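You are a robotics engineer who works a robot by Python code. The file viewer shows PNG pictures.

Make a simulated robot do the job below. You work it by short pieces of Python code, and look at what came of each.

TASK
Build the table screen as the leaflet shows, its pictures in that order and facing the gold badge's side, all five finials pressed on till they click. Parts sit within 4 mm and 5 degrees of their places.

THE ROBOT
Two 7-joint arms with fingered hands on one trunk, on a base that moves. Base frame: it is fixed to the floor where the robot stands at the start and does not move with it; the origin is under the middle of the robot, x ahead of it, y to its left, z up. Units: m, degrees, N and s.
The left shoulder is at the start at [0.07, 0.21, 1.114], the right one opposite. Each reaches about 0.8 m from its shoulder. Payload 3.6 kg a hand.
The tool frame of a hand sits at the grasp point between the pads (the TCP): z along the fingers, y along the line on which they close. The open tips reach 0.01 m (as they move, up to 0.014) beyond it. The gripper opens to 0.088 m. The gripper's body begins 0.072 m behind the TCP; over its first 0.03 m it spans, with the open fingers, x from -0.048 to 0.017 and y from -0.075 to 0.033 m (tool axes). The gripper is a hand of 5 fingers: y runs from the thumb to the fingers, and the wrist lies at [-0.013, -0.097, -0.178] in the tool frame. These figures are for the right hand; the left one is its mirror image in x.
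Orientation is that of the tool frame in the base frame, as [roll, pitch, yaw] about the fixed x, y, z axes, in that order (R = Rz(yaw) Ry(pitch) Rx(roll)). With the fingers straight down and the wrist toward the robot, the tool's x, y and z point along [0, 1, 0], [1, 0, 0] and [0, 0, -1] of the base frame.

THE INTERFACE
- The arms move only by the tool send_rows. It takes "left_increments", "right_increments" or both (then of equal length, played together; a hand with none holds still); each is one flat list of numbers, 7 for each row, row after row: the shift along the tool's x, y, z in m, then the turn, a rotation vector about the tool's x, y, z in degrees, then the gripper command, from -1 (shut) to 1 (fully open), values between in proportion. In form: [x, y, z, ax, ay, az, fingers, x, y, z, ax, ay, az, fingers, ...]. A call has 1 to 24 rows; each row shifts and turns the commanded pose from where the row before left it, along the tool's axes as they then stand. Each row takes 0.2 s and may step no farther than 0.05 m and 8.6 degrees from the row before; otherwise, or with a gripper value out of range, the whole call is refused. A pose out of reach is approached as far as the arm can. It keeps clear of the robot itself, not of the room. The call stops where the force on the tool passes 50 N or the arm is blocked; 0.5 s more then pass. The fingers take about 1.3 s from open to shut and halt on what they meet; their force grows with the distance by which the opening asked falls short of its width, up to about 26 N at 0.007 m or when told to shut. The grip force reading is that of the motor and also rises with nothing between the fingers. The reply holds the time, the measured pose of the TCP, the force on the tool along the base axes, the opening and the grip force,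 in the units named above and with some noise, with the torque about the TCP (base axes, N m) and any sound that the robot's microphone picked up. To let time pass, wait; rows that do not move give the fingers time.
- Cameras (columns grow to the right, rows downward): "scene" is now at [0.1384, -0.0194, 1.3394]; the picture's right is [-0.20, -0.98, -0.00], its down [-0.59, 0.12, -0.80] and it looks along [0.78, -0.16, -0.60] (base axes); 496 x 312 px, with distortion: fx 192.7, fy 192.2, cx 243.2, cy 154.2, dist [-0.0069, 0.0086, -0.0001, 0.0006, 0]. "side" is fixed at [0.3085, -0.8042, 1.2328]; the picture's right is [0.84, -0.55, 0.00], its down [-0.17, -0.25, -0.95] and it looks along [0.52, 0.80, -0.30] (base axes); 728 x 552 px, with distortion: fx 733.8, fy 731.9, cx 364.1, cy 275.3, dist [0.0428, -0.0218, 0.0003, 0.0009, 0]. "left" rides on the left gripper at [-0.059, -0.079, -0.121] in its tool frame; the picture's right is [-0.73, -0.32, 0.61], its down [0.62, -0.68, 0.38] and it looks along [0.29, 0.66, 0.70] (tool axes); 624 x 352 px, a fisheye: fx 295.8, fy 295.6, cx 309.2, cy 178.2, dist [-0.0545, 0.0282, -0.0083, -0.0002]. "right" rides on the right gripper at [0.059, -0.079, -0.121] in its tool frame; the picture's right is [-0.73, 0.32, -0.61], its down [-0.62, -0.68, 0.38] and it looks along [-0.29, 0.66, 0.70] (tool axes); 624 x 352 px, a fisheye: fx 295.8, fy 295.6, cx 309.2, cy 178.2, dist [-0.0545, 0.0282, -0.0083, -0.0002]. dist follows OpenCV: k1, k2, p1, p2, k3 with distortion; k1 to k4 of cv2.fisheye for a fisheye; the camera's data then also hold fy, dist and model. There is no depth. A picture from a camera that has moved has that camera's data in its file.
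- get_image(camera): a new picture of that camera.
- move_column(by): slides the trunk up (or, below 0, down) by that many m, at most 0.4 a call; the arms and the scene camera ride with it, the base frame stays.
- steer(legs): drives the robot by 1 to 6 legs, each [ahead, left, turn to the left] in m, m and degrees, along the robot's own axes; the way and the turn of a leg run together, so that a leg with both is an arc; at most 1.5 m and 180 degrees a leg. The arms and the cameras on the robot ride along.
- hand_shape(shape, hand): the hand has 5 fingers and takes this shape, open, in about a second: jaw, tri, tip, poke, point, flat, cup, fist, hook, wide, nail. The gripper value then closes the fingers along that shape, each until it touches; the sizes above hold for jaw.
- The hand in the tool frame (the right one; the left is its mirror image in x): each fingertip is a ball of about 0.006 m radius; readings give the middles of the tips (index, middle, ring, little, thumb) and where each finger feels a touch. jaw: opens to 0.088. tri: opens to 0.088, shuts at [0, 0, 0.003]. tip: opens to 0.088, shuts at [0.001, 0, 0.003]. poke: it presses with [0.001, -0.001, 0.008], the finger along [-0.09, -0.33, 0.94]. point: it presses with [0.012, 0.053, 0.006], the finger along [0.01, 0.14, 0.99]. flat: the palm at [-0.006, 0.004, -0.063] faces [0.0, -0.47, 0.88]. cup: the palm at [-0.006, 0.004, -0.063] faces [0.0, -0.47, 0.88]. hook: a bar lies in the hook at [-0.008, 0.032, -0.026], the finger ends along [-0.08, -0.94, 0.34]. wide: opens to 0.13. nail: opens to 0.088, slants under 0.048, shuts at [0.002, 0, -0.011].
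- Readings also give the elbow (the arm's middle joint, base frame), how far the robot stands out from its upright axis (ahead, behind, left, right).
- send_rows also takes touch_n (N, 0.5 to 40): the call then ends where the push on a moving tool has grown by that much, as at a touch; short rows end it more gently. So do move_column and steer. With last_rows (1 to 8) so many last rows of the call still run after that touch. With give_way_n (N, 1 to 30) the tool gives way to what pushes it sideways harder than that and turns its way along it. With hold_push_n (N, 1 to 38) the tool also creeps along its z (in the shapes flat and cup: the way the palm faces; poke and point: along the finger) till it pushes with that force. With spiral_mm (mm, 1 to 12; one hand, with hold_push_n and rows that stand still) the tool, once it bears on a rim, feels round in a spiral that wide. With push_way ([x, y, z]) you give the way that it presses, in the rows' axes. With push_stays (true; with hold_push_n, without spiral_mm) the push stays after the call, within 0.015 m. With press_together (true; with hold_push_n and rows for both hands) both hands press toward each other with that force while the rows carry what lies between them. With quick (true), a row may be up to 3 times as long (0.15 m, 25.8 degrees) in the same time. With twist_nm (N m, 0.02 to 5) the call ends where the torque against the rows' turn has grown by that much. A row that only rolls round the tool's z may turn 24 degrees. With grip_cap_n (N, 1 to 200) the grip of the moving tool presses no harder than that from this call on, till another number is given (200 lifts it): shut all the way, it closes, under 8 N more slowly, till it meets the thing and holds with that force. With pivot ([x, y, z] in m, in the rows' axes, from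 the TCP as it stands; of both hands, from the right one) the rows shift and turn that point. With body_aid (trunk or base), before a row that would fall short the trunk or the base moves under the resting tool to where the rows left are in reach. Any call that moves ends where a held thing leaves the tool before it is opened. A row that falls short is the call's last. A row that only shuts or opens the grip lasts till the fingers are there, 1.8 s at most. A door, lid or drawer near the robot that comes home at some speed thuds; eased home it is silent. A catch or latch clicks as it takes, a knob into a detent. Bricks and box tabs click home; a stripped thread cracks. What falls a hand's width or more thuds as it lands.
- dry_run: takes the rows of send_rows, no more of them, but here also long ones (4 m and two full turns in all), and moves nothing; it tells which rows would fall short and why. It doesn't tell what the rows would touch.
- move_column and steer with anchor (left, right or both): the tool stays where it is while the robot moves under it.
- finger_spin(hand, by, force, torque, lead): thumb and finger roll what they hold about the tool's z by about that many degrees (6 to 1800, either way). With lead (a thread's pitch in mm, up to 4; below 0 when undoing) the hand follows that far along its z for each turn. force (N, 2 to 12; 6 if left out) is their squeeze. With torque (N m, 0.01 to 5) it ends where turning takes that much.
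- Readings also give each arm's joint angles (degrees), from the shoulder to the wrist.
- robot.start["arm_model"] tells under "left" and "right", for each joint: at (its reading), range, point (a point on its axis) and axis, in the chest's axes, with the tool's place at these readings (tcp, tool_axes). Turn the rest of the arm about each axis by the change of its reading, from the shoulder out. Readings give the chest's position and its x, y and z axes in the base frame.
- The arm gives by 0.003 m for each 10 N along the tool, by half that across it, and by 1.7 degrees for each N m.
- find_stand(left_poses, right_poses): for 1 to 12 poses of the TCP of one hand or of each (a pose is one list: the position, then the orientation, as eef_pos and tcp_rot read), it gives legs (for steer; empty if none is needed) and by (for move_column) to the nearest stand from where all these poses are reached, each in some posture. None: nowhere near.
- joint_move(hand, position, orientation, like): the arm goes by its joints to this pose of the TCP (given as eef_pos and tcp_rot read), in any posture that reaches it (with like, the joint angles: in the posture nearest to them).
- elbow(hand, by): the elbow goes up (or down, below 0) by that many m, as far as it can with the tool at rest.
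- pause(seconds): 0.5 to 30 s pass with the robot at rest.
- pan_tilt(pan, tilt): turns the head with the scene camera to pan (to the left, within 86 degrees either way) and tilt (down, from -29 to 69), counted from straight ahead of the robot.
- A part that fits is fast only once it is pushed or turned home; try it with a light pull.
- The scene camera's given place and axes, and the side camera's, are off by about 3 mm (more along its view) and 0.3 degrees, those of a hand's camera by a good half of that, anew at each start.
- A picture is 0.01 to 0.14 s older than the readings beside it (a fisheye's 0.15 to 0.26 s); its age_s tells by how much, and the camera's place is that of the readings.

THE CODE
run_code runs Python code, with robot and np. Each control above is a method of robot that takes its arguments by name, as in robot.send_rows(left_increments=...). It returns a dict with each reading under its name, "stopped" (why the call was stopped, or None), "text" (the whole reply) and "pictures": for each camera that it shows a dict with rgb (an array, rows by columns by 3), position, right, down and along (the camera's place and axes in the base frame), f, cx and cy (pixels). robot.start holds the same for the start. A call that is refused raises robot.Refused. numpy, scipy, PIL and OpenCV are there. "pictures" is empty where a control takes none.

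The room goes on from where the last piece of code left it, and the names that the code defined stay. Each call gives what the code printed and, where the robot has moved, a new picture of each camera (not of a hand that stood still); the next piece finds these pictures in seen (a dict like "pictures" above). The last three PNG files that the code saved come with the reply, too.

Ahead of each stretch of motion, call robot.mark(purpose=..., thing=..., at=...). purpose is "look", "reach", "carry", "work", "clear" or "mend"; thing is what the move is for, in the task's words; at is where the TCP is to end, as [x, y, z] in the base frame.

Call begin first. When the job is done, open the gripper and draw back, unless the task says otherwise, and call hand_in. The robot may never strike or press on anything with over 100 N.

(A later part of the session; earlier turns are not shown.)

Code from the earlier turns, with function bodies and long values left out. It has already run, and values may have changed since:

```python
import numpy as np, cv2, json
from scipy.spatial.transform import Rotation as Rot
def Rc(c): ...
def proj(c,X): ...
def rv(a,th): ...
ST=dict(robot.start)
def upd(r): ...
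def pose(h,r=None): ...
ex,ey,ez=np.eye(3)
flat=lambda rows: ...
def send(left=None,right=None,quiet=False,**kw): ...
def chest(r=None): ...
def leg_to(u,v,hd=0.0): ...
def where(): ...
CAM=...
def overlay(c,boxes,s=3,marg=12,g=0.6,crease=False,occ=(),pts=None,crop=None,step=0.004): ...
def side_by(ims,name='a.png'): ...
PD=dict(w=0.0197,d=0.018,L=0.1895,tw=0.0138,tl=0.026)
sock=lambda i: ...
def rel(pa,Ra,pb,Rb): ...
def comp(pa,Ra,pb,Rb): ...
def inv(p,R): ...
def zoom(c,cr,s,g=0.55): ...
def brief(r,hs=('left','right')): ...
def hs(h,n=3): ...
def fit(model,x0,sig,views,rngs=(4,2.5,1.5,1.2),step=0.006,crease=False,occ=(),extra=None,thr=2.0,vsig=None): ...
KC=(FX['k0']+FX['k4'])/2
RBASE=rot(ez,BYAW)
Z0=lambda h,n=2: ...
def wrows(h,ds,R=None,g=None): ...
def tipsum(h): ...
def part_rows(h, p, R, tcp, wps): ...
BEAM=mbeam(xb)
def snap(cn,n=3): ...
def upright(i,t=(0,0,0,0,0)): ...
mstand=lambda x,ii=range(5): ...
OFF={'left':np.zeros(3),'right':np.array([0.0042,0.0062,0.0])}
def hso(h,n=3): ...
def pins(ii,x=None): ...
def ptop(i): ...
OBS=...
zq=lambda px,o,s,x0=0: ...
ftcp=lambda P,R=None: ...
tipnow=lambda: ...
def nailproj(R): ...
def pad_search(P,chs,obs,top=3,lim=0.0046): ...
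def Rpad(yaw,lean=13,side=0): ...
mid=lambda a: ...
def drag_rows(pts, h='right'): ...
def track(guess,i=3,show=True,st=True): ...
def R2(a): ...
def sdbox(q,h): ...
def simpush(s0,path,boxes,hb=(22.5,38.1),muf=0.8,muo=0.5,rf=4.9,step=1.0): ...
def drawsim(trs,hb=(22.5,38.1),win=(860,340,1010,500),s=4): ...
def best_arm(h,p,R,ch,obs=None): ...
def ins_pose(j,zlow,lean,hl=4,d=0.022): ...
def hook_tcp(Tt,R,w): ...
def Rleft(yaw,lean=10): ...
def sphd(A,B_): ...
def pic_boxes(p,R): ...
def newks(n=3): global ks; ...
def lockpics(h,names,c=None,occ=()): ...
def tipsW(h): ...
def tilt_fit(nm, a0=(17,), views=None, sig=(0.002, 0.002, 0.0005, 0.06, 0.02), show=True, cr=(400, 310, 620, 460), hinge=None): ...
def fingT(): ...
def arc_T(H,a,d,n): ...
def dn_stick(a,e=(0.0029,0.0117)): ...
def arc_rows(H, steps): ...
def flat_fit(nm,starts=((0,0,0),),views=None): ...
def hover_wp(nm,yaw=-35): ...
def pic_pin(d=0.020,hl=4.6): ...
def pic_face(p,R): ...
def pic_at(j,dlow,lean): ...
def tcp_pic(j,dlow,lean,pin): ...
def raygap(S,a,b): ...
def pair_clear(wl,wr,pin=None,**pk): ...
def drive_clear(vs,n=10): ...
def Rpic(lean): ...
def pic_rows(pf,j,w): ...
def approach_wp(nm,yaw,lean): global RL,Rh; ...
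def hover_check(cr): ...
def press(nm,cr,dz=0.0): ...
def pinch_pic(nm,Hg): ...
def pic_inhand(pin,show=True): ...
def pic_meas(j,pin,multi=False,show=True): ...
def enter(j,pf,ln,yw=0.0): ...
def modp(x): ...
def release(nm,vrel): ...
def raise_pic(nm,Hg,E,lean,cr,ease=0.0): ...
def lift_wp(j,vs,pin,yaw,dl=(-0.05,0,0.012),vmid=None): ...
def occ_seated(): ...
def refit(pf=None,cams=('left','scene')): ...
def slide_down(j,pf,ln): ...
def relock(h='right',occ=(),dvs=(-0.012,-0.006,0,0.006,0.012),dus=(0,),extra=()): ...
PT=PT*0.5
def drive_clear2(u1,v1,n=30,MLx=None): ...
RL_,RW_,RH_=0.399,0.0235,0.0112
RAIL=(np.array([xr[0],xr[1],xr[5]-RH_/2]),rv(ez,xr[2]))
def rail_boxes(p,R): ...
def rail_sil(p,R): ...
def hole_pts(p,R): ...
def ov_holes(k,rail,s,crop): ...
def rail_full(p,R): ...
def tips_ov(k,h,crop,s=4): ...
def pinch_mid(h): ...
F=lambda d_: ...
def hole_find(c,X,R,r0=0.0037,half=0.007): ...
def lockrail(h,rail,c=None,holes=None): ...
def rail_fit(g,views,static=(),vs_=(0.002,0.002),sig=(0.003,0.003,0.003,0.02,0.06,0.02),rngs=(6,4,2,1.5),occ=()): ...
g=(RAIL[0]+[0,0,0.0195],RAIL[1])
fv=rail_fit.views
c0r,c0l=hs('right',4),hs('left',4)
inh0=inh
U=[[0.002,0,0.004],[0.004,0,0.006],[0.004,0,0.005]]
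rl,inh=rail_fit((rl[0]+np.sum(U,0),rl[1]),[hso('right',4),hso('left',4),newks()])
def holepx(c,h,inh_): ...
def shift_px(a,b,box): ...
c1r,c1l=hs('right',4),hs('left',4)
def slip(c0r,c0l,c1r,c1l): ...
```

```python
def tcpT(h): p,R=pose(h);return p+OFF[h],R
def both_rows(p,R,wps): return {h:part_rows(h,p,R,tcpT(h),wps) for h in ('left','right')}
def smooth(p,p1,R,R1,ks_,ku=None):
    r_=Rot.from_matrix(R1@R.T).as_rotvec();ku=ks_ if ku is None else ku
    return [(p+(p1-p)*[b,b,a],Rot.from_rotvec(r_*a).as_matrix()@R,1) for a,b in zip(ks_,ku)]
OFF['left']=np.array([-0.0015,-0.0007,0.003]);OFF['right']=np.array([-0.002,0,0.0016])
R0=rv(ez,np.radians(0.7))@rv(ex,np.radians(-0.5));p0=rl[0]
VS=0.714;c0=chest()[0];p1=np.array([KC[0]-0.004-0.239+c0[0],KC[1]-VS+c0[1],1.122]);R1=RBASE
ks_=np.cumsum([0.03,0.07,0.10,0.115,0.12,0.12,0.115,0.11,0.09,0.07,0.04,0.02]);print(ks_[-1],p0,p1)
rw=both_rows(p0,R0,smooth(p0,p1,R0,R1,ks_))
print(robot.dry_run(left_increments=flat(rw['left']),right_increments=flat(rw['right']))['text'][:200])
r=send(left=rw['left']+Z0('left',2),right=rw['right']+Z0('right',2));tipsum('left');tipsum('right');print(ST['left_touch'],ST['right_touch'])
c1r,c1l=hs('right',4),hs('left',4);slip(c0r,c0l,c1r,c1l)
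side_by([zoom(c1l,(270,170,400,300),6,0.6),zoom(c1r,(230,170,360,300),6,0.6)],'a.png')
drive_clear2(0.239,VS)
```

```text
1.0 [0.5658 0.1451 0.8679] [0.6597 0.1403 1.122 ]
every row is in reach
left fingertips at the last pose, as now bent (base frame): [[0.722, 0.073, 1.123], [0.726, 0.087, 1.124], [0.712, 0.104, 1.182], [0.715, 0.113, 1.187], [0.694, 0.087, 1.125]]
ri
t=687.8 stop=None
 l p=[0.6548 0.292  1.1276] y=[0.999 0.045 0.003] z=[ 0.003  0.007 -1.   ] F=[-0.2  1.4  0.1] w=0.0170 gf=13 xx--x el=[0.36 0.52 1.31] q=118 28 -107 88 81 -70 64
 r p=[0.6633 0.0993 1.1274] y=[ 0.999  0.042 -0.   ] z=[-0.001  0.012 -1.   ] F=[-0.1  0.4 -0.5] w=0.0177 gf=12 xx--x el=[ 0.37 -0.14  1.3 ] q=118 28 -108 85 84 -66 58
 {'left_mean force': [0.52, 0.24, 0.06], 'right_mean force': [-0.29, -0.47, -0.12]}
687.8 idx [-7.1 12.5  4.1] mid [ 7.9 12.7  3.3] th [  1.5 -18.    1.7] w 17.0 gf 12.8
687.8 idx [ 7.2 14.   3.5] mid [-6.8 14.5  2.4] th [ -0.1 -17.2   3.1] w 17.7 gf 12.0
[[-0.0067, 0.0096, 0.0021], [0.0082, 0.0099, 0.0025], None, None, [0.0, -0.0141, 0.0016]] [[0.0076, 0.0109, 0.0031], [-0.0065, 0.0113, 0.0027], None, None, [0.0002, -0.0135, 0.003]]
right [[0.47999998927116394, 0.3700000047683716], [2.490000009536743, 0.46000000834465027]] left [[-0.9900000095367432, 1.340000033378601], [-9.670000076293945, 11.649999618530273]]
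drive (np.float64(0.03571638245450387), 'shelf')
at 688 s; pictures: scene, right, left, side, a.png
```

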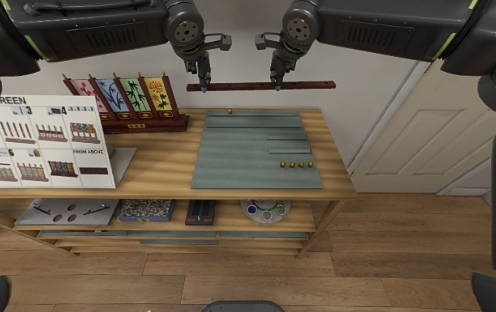

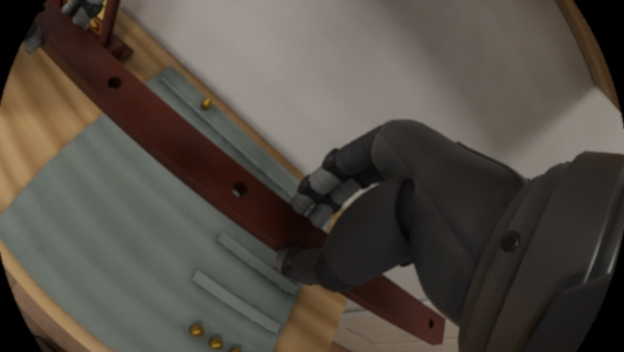

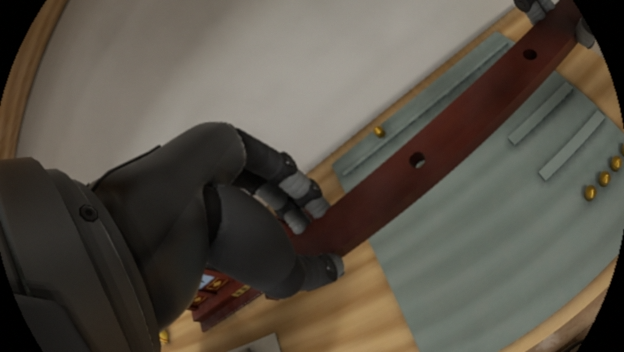

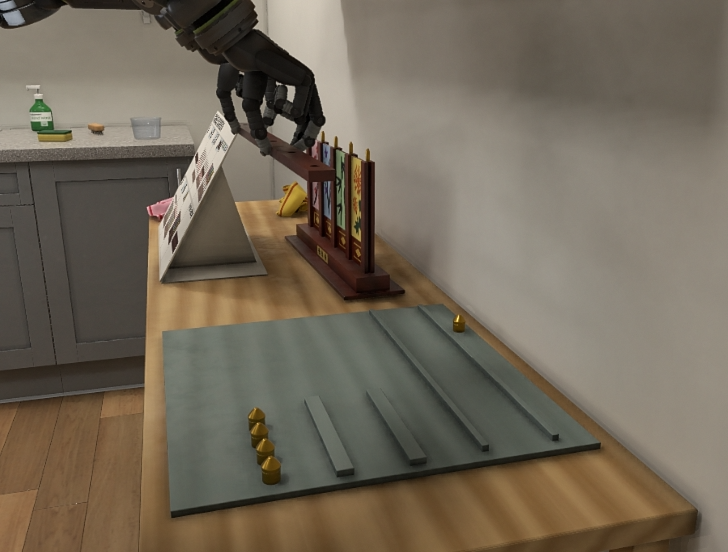

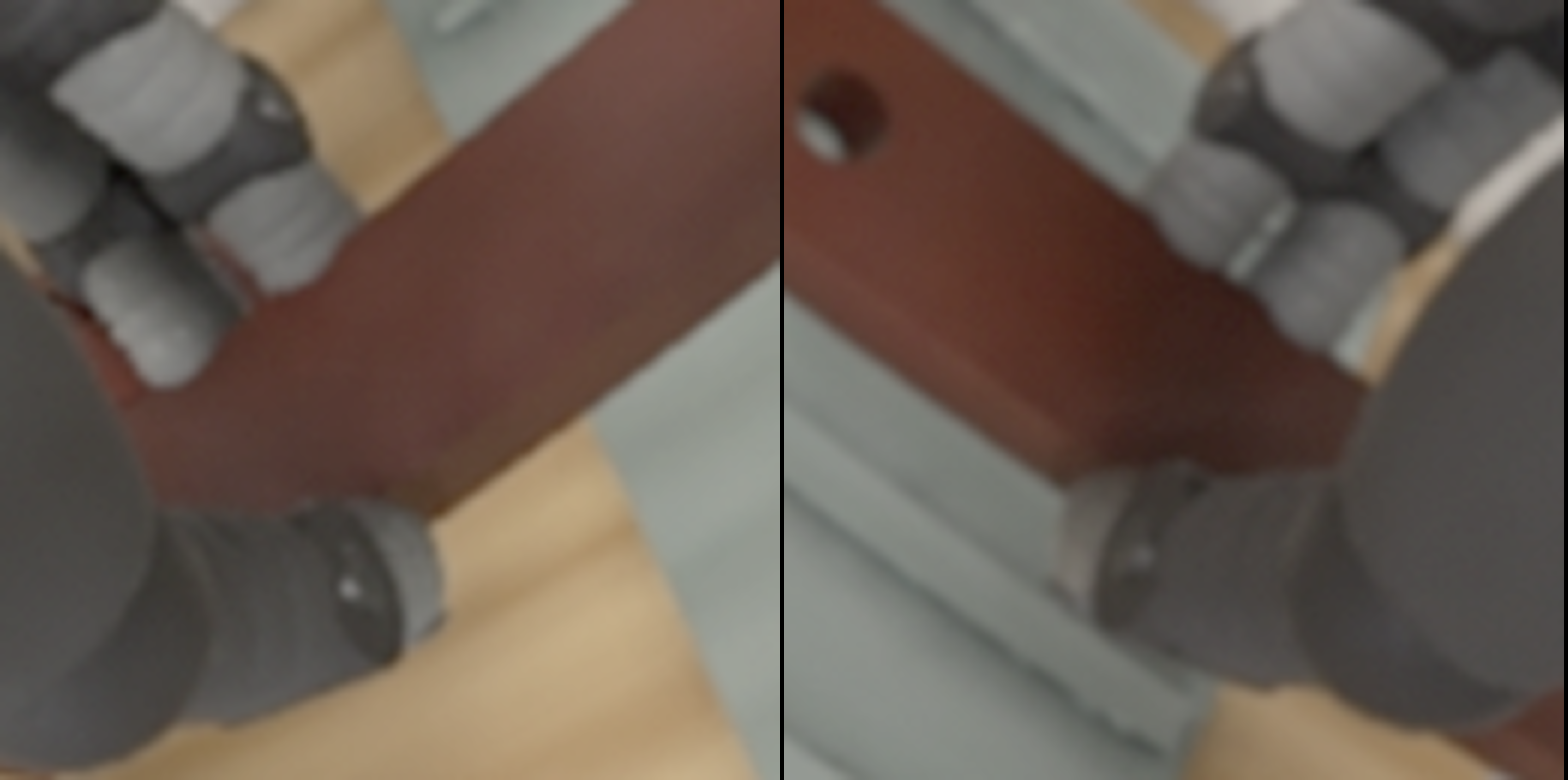

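```python
r=upd(robot.steer(legs=[leg_to(0.236,VS,0)]));brief(r);where();tipsum('left');tipsum('right');print(ST['left_touch'],ST['right_touch'])
c1r,c1l=hs('right',4),hs('left',4)
side_by([zoom(c1l,(270,170,400,300),6,0.6),zoom(c1r,(230,170,360,300),6,0.6)],'a.png')
```

```text
t=691.4 stop=None
 l p=[0.855  0.8134 1.1268] y=[ 0.999  0.038 -0.   ] z=[-0.     0.007 -1.   ] F=[ 0.7  2.  -0.6] w=0.0166 gf=12 xx--x el=[0.57 1.05 1.31] q=118 28 -107 88 81 -70 64
 r p=[0.8631 0.6219 1.1267] y=[ 0.999  0.033 -0.   ] z=[-0.    0.01 -1.  ] F=[ 0.  -1.4 -1.1] w=0.0179 gf=12 xx--x el=[0.56 0.39 1.3 ] q=118 28 -108 86 84 -65 58
robot [0.2396 0.7201] hd 0.1 chest [0.2451 0.717  1.1784] [0.67, 0.267, 0.404, 0.404]
691.4 idx [-7.8 11.4  3.2] mid [ 7.9 12.7  3.3] th [ -0.3 -19.    3.4] w 16.6 gf 11.8
691.4 idx [ 7.2 14.   3.5] mid [-6.4 14.3  2.3] th [  0.3 -17.    2.1] w 17.9 gf 12.2
[[-0.007, 0.0088, 0.0028], [0.0082, 0.0096, 0.0027], None, None, [0.0008, -0.0153, 0.0029]] [[0.0078, 0.0099, 0.003], [-0.0068, 0.0105, 0.0032], None, None, [-0.0004, -0.0129, 0.0022]]
at 691 s; pictures: scene, right, left, side, a.png
```

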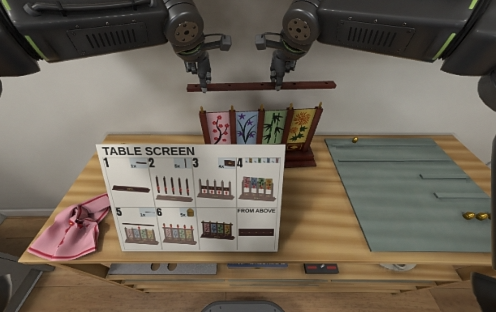

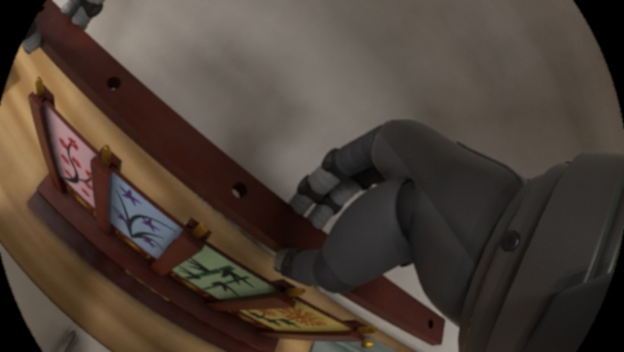

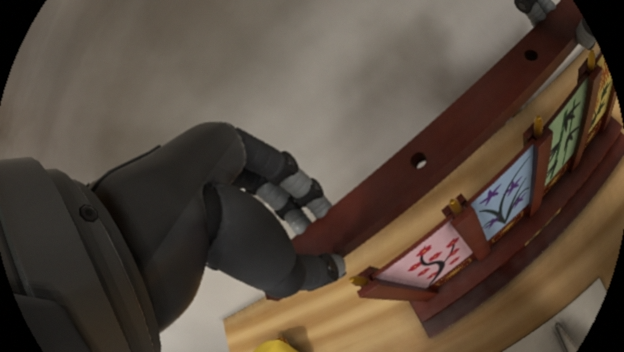

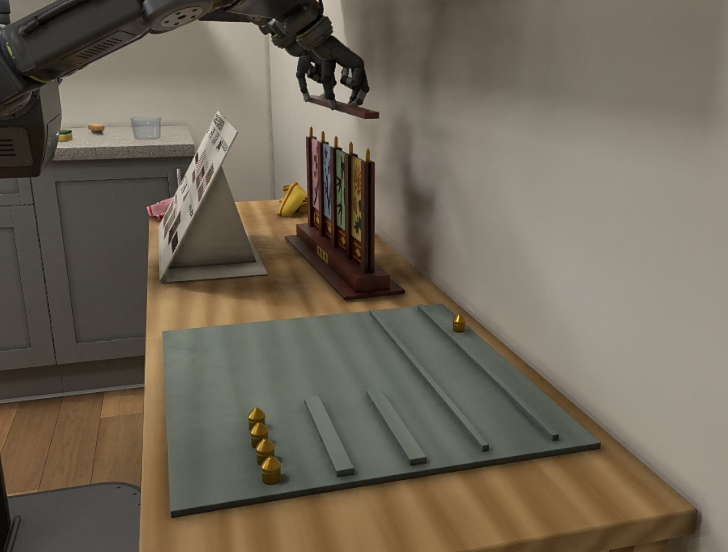

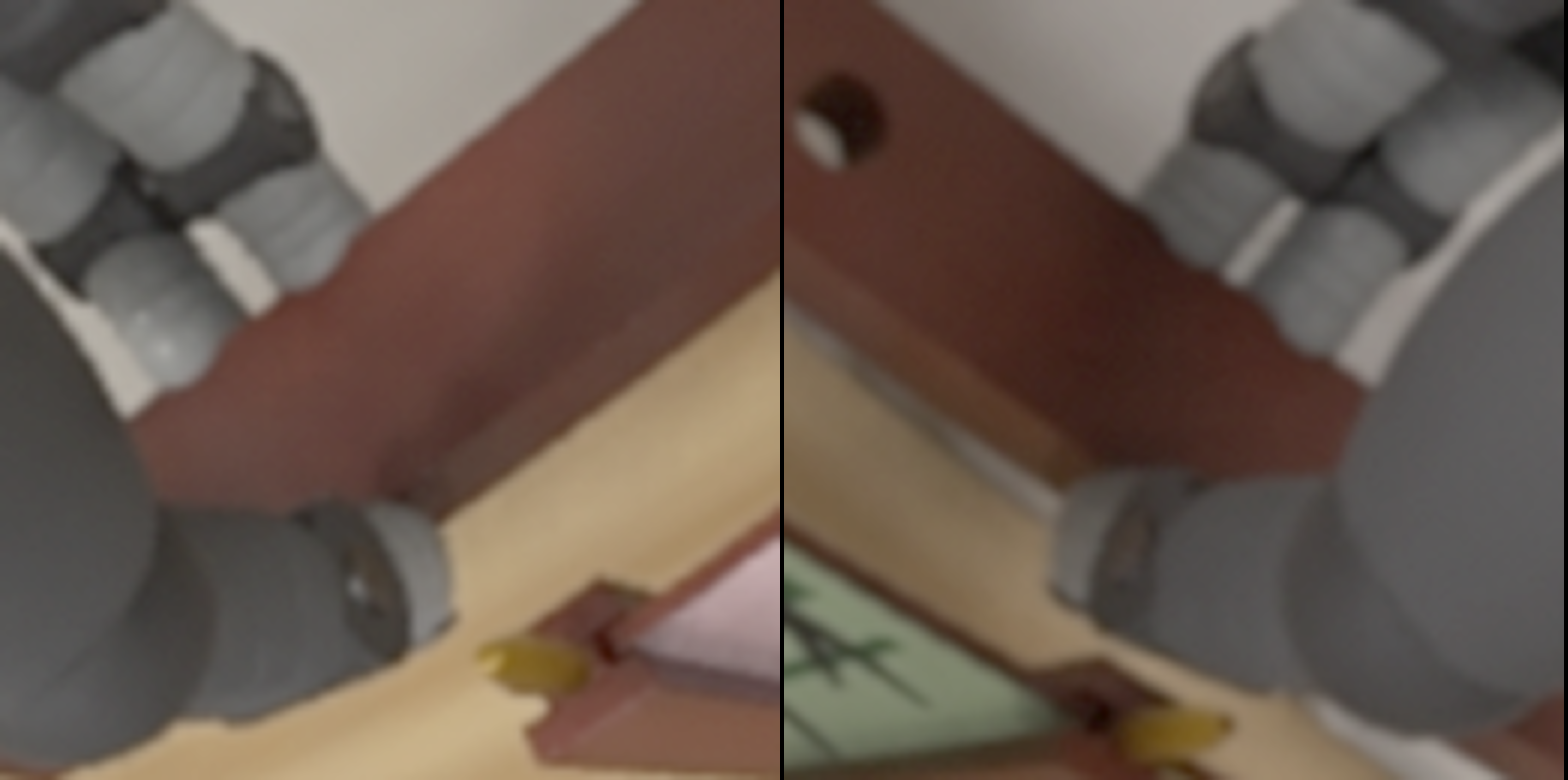

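```python
gp=comp(*pose('right'),*inh['right']);LEAF=[(OBS['leaflet'][0],OBS['leaflet'][1],OBS['leaflet'][2],lambda *a:False)]
ro=[(gp[0],gp[1],np.array([RW_,RL_,RH_])/2+0.003,lambda *a:False)]
k=relock('right',occ=ro);k=relock('left',occ=ro)
def pin_tip(i): p,R=upright(i,PT[i]);return p+R[:,2]*(PD['L']+0.024)
def rail_meas(g,posts=False,show=True,views=None):
    global PT
    views=views or [hso('right',4),hso('left',4),newks(4),snap('scene',4)];PT0=PT.copy()
    P_=lambda x:(g[0]+g[1]@x[:3],g[1]@Rot.from_rotvec(x[3:6]).as_matrix())
    def mod(x):
        P=PT0.copy()
        if posts:P[:,:2]=x[6:].reshape(5,2)
        return rail_sil(*P_(x))+mstand(P.ravel())+BEAM
    x0=np.r_[np.zeros(6),PT0[:,:2].ravel()] if posts else np.zeros(6);sg=[0.003,0.003,0.003,0.02,0.04,0.02]+[0.008]*10*posts
    x=fit(mod,x0,sg,views,rngs=(6,4,2,1.5),step=0.004,occ=pins(range(5))+occ_seated()+LEAF,vsig=[(0.002,0.003),(0.002,0.003),(0.00005,0.00003),(0.005,0.005)])
    if posts:PT=PT0.copy();PT[:,:2]=x[6:].reshape(5,2)
    rl=P_(x);fv=list(fit.views);print(fit.info);es=[]
    for c,k in zip(views[:2],fv):
        h=c['name'];hp=hole_pts(*rl);o=[hole_find(k,hp[j],rl[1]) for j in (1,2)];e=np.array([rl[1].T@(q[0]-hp[j]) for q,j in zip(o,(1,2))]);es.append(e[:,1])
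        OFF[h]=comp(k['position'],Rc(k),*inv(*CAM[h]))[0]-comp(c['raw'],Rc(c),*inv(*CAM[h]))[0];print(' ',h,'holes',(e[:,:2]*1000).round(1).tolist(),[round(q[1]) for q in o],'OFF',(OFF[h]*1000).round(1))
    rl=(rl[0]+rl[1][:,1]*np.median(es),rl[1]);hb=hole_pts(*rl)-rl[1][:,2]*RH_
    print('hole bottom - pin tip (u,v,z mm)',((hb-np.array([pin_tip(i) for i in range(5)]))@RBASE*1000).round(1).tolist(),'deg',Rot.from_matrix(RBASE.T@rl[1]).as_rotvec(degrees=True).round(1))
    print('tops',np.array([(RBASE.T@(ptop(i)-sock(i)))[:2]*1000 for i in range(5)]).round(1).tolist())
    rail_meas.views=fv
    if show:
        def ov(k,s,cr):
            im=overlay(k,rail_sil(*rl)+mstand(PT.ravel()),s=s,crop=cr,step=0.006).copy()
            P=[X+rl[1]@[0.0038*np.cos(a),0.0038*np.sin(a),0] for X in hole_pts(*rl) for a in np.arange(0,6.28,0.5)]
            for X,col,r_ in [(X,(0,255,255),1) for X in P]+[(pin_tip(i),(255,0,255),2) for i in range(5)]:
                q=proj(k,X);cv2.circle(im,(int((q[0]-cr[0]+.5)*s),int((q[1]-cr[1]+.5)*s)),r_,col,-1)
            return im
        side_by([ov(fv[1],3,(310,10,624,330)),ov(fv[0],3,(10,10,330,330))],'a.png');side_by([ov(fv[2],9,(295,85,395,185)),ov(fv[3],6,(180,70,345,140))],'b.png')
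    return rl
gp=comp(*tcpT('right'),*inh['right']);rl=rail_meas(gp,True)
```

```text
right lock 854 [(1416, 0.25)] [ 0.8  0.5 -0.6]
left lock 766 [(1194, 0.21)] [ 3.1 -0.1  0.1]
[(840, 0.18), (690, 0.16), (1207, 0.19), (742, 0.2)]
  right holes [[-1.0, -2.0], [-0.2, -2.2]] [11, 10] OFF [0.  0.3 0.1]
  left holes [[0.2, -1.8], [-1.0, -1.0]] [12, 13] OFF [2.4 0.6 1.4]
hole bottom - pin tip (u,v,z mm) [[4.2, 1.7, 47.2], [2.6, 2.0, 47.1], [1.9, 1.7, 47.1], [0.4, 1.4, 47.1], [-1.0, 2.3, 47.1]] deg [ 0.   2.4 -0.9]
tops [[-0.1, 0.6], [0.1, 0.3], [-0.5, 0.6], [-0.3, 0.9], [-0.3, 0.0]]
at 691 s; pictures: a.png, b.png
```

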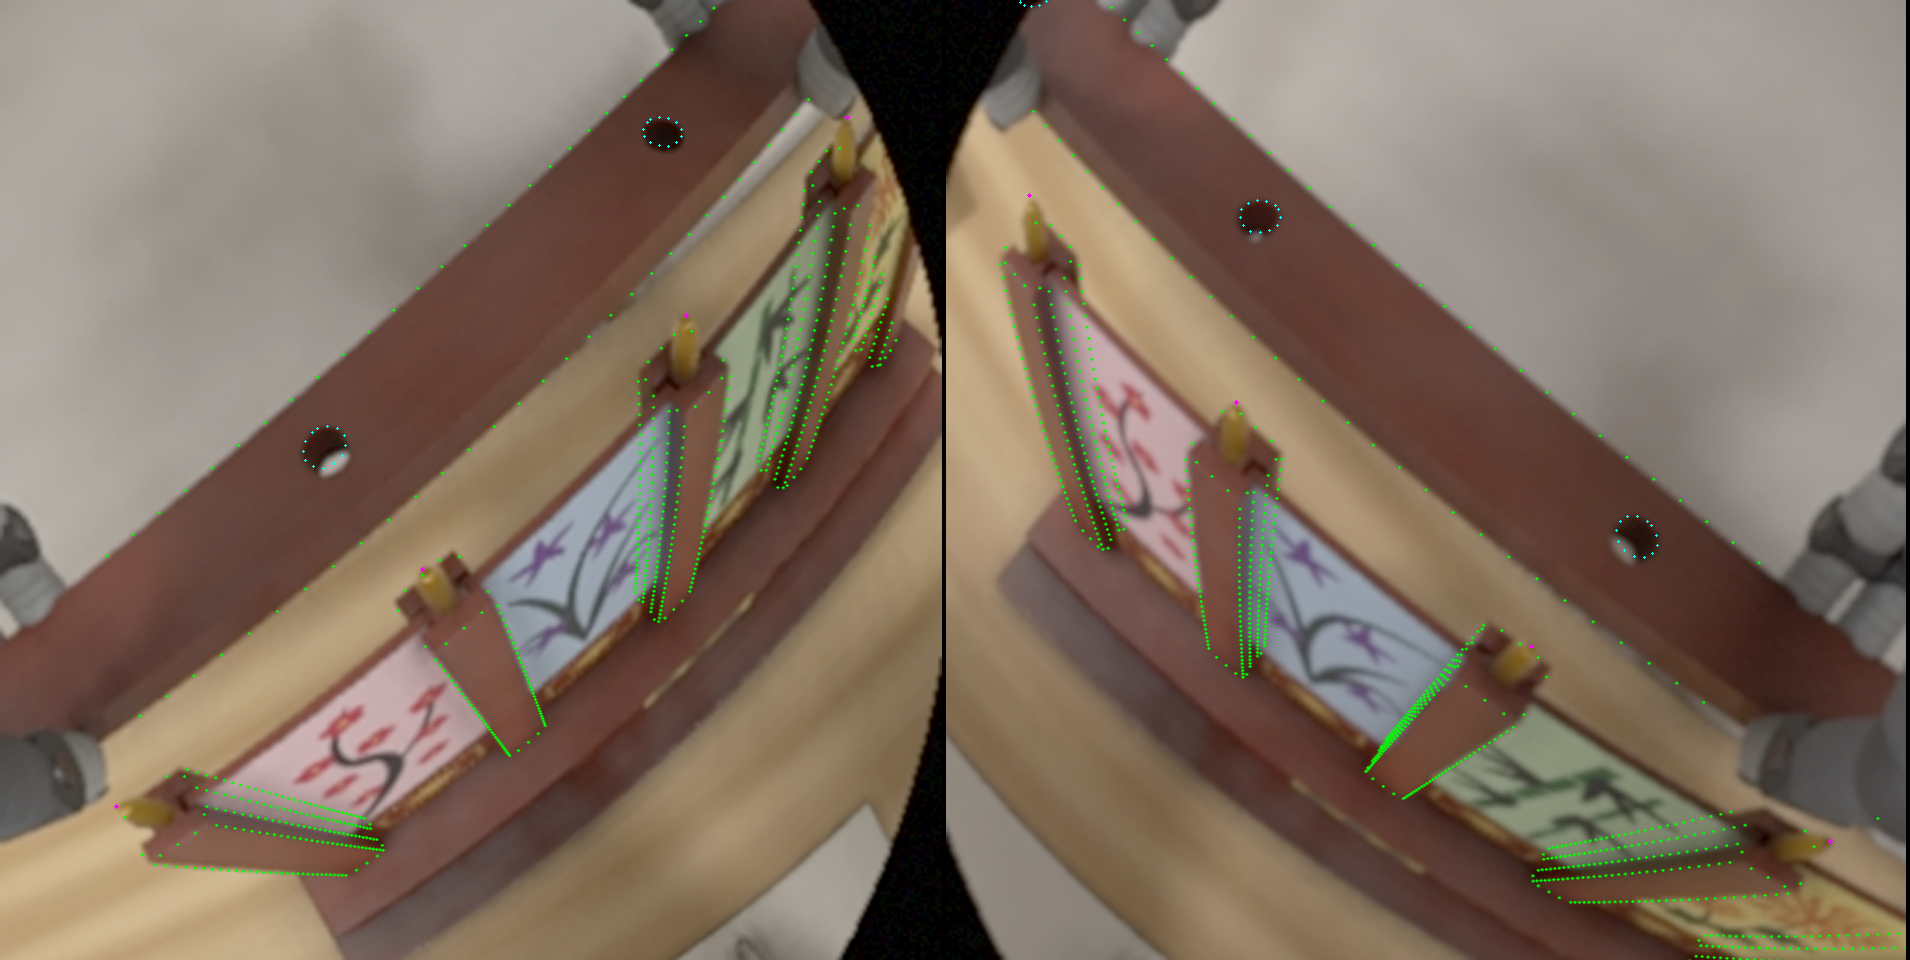

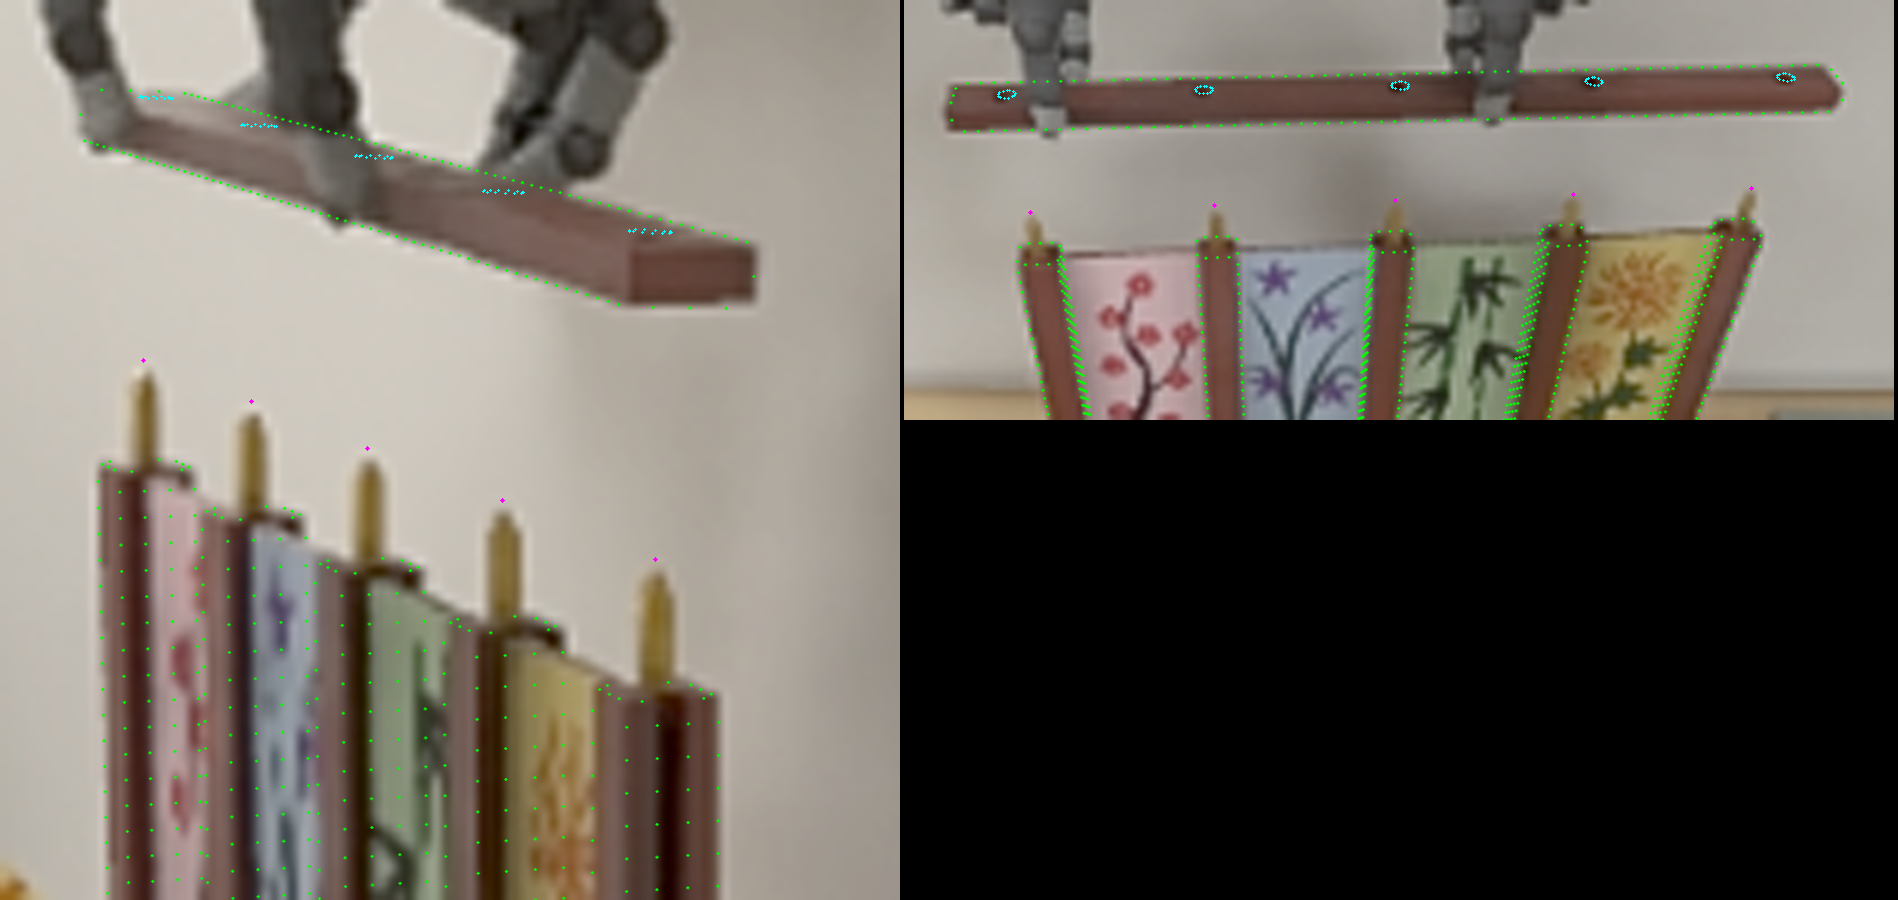

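```python
def rail_rows(rl,zs,du=0,dv=0,ks_=None):
    tips=np.array([pin_tip(i) for i in range(5)]);c=tips.mean(0);e=(tips-c)@RBASE;yaw=-np.polyfit(e[:,1],e[:,0],1)[0]
    ax=rl[1][:,1];R0=np.stack([np.cross(ax,ez)/np.linalg.norm(np.cross(ax,ez)),ax,np.cross(np.cross(ax,ez),ax)/np.linalg.norm(np.cross(ax,ez))],1)
    R1=RBASE@rv(ez,yaw);p0=rl[0]-rl[1][:,2]*RH_/2;ks_=ks_ or [1]*len(zs);w=[]
    for z,k in zip(zs,ks_):
        p=c+RBASE@[du,dv,0];p=p0+(p-p0)*k;p[2]=c[2]+z;w.append((p,Rot.from_rotvec(Rot.from_matrix(R1@R0.T).as_rotvec()*k).as_matrix()@R0,1))
    return both_rows(p0,R0,w)
rw=rail_rows(rl,(0.041,0.028,0.016,0.008,0.004),ks_=(0.3,0.7,1,1,1))
r=send(left=rw['left']+Z0('left',2),right=rw['right']+Z0('right',2))
g=(np.array([KC[0],KC[1],pin_tip(2)[2]+0.004+RH_/2]),RBASE);rl=rail_meas(g)
```

```text
t=692.9 stop=None
 l p=[0.8504 0.8107 1.085 ] y=[0.999 0.047 0.002] z=[ 0.001  0.009 -1.   ] F=[ 0.4  0.4 -0.9] w=0.0166 gf=12 xx--x el=[0.57 1.05 1.29] q=114 29 -109 91 76 -68 70
 r p=[0.8622 0.6194 1.0855] y=[0.999 0.047 0.003] z=[ 0.003  0.012 -1.   ] F=[-0.2  0.4  0.1] w=0.0179 gf=12 xx--x el=[0.57 0.38 1.28] q=114 29 -110 89 79 -62 62
 {'left_mean force': [0.39, 0.43, -0.4], 'right_mean force': [-0.71, -0.18, -0.67]}
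[(794, 0.21), (620, 0.18), (1206, 0.19), (744, 0.19)]
  right holes [[-0.8, -0.4], [0.0, -0.4]] [10, 11] OFF [ 1.8  1.8 -1.3]
  left holes [[0.4, 0.0], [-0.8, 0.4]] [12, 13] OFF [ 4.   2.7 -0.5]
hole bottom - pin tip (u,v,z mm) [[0.3, 0.8, 3.9], [0.7, 1.1, 3.9], [2.1, 0.8, 4.0], [2.5, 0.5, 4.0], [3.1, 1.4, 4.1]] deg [-0.   2.   0.4]
tops [[-0.1, 0.6], [0.1, 0.3], [-0.5, 0.6], [-0.3, 0.9], [-0.3, 0.0]]
at 693 s; pictures: scene, right, left, side, a.png, b.png
```

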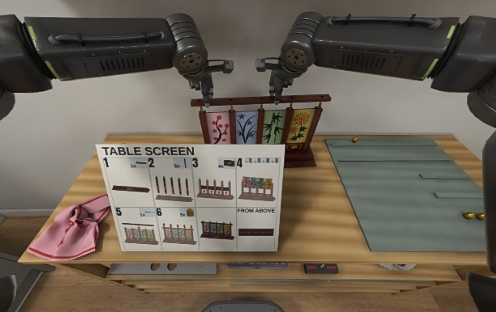

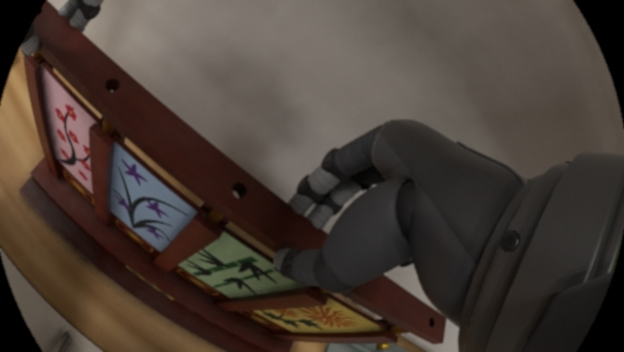

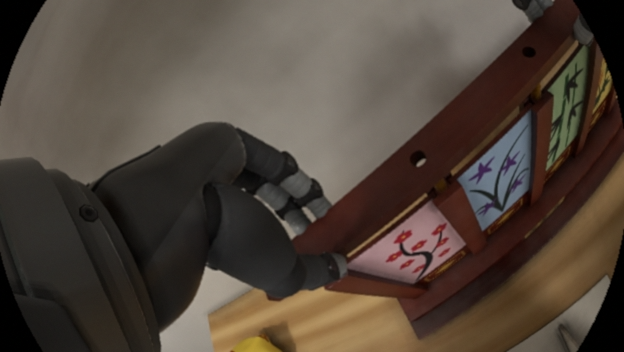

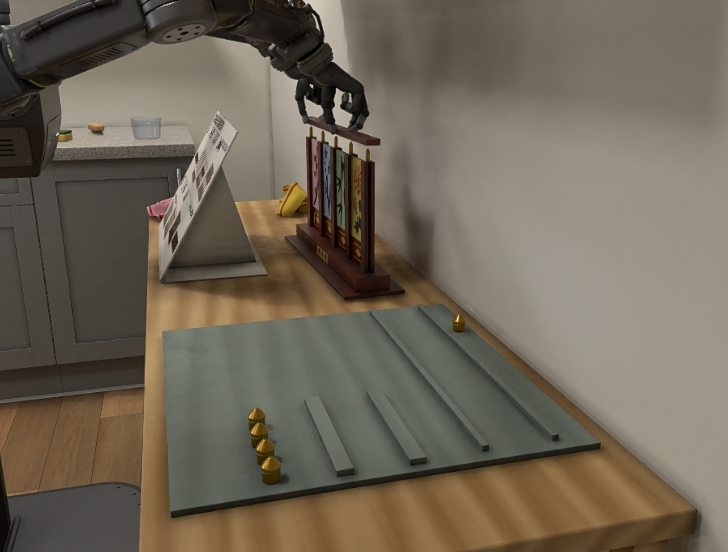

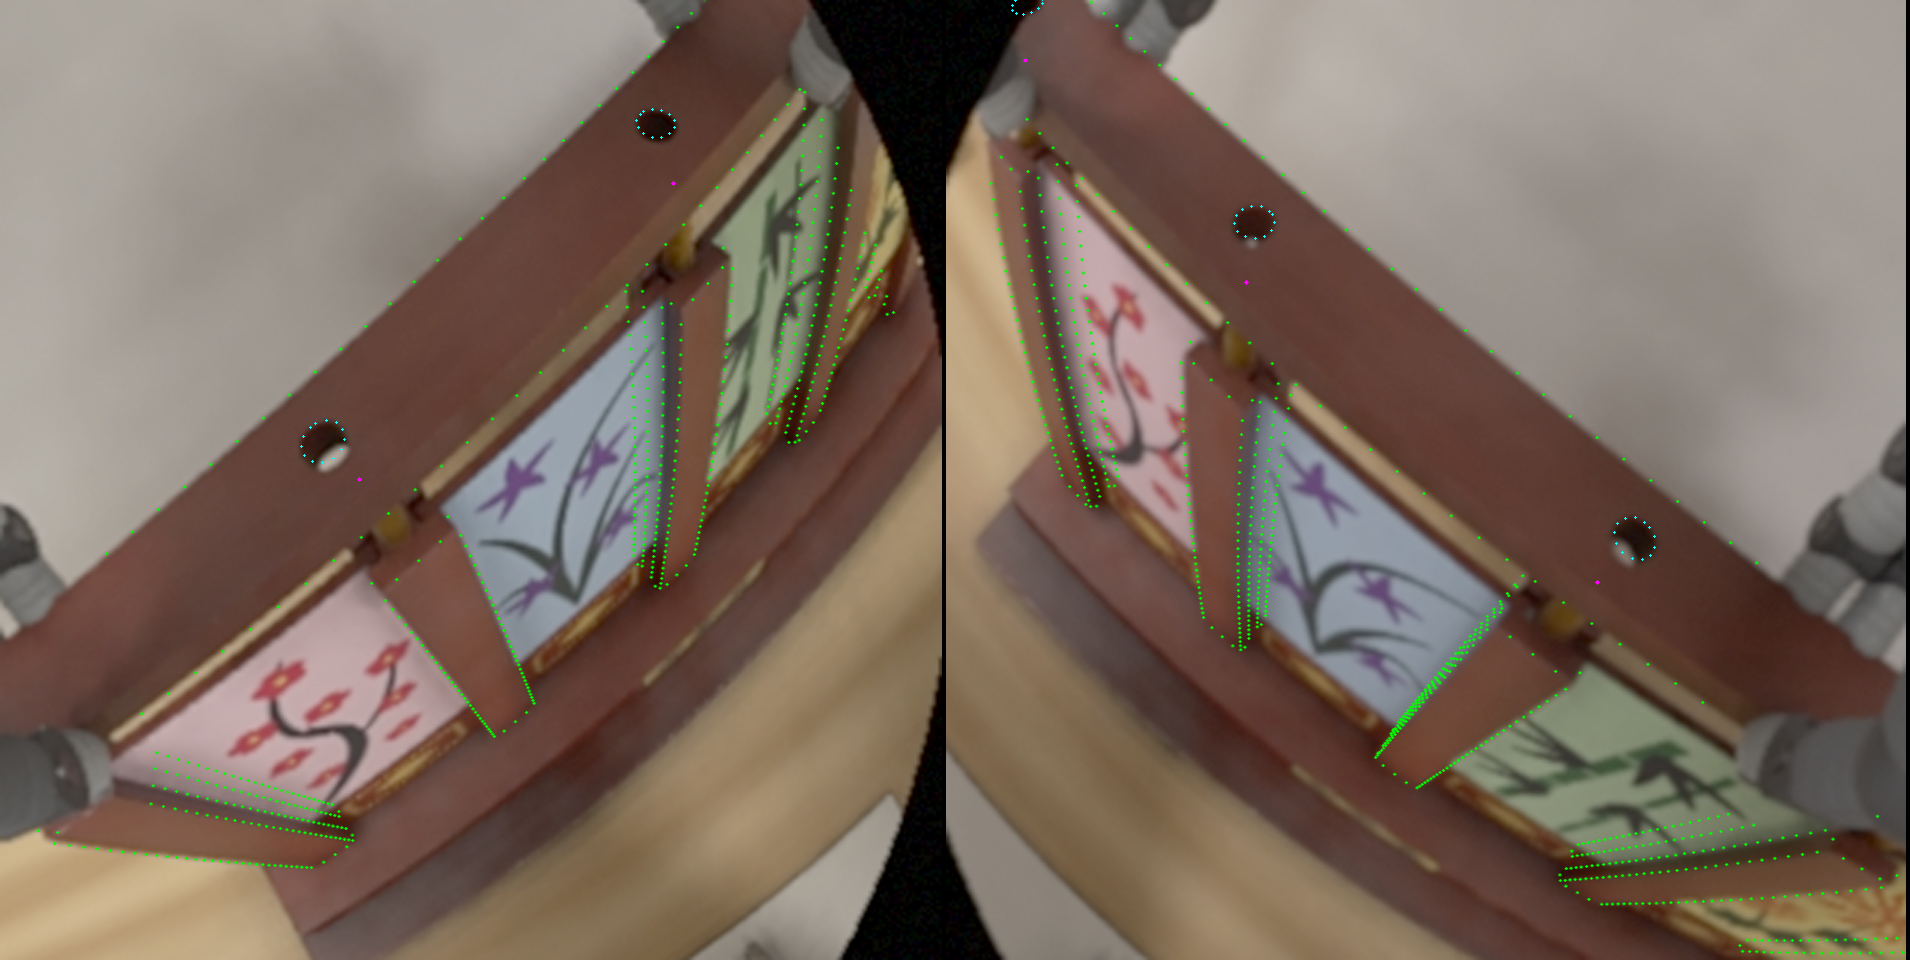

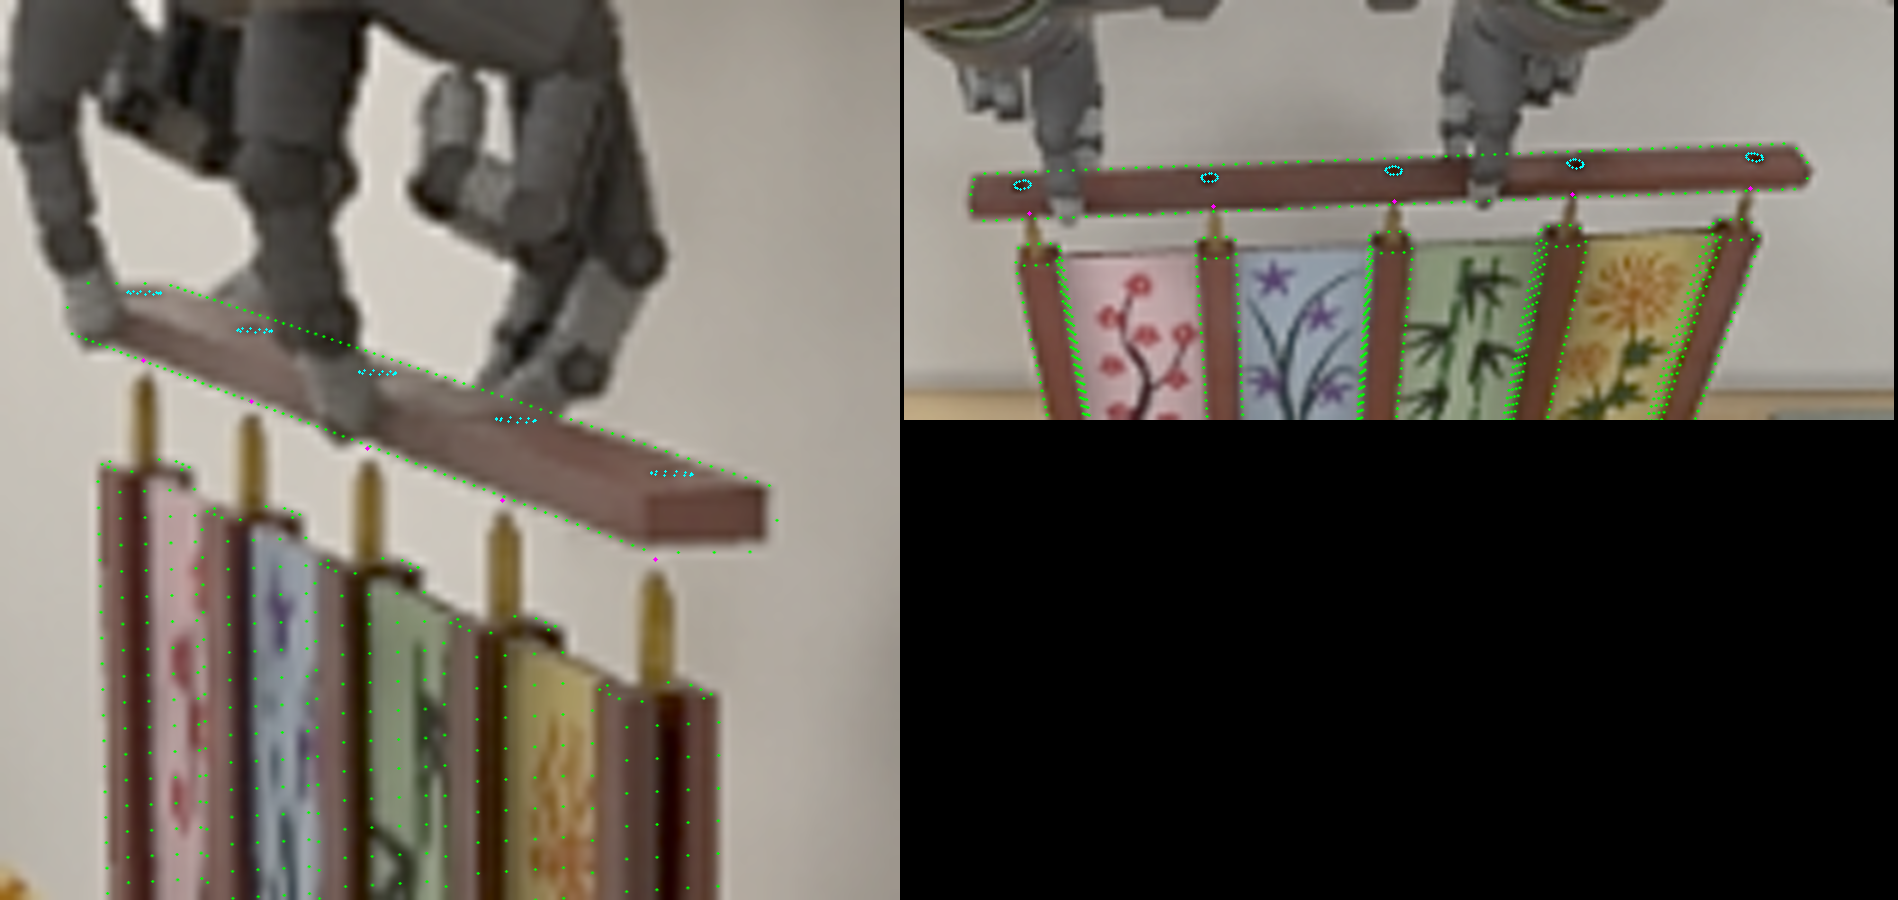

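```python
rw=rail_rows(rl,(0.003,0.001,-0.002,-0.005,-0.008,-0.011,-0.014),du=0.0007,ks_=(0.7,0.85,0.85,0.85,0.85,0.85,0.85))
r=send(left=rw['left']+Z0('left',2),right=rw['right']+Z0('right',2),touch_n=2.5)
g=(np.array([KC[0],KC[1],pose('right')[0][2]+OFF['right'][2]-0.0055]),RBASE);rl=rail_meas(g,True)
```

```text
t=694.9 stop=None
 l p=[0.8516 0.8091 1.0653] y=[0.999 0.047 0.002] z=[ 0.001  0.009 -1.   ] F=[ 0.2 -1.3  0.1] w=0.0170 gf=12 xx--x el=[0.57 1.05 1.28] q=113 29 -110 92 74 -66 71
 r p=[0.8602 0.6177 1.0656] y=[0.999 0.047 0.003] z=[ 0.003  0.012 -1.   ] F=[-0.4  0.5 -0.7] w=0.0179 gf=12 xx--x el=[0.57 0.37 1.28] q=113 30 -110 90 77 -61 64
 {'left_mean force': [0.3, -0.24, -0.13], 'right_mean force': [0.64, -0.04, -0.54]}
[(784, 0.21), (580, 0.17), (1211, 0.18), (708, 0.22)]
  right holes [[-0.6, -0.6], [-0.4, -0.8]] [7, 8] OFF [1.1 2.1 0.3]
  left holes [[-0.6, -0.4], [-0.4, -0.2]] [10, 8] OFF [3.5 3.  1.1]
hole bottom - pin tip (u,v,z mm) [[0.9, -0.4, -14.8], [0.7, 0.2, -14.7], [0.6, 0.2, -14.5], [-0.1, -0.0, -14.3], [-0.1, 0.1, -14.1]] deg [-0.1  1.4 -0.7]
tops [[0.8, 0.6], [0.0, -0.0], [-0.8, 0.0], [-1.1, 0.2], [-2.0, 0.0]]
at 695 s; pictures: scene, right, left, side, a.png, b.png
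```

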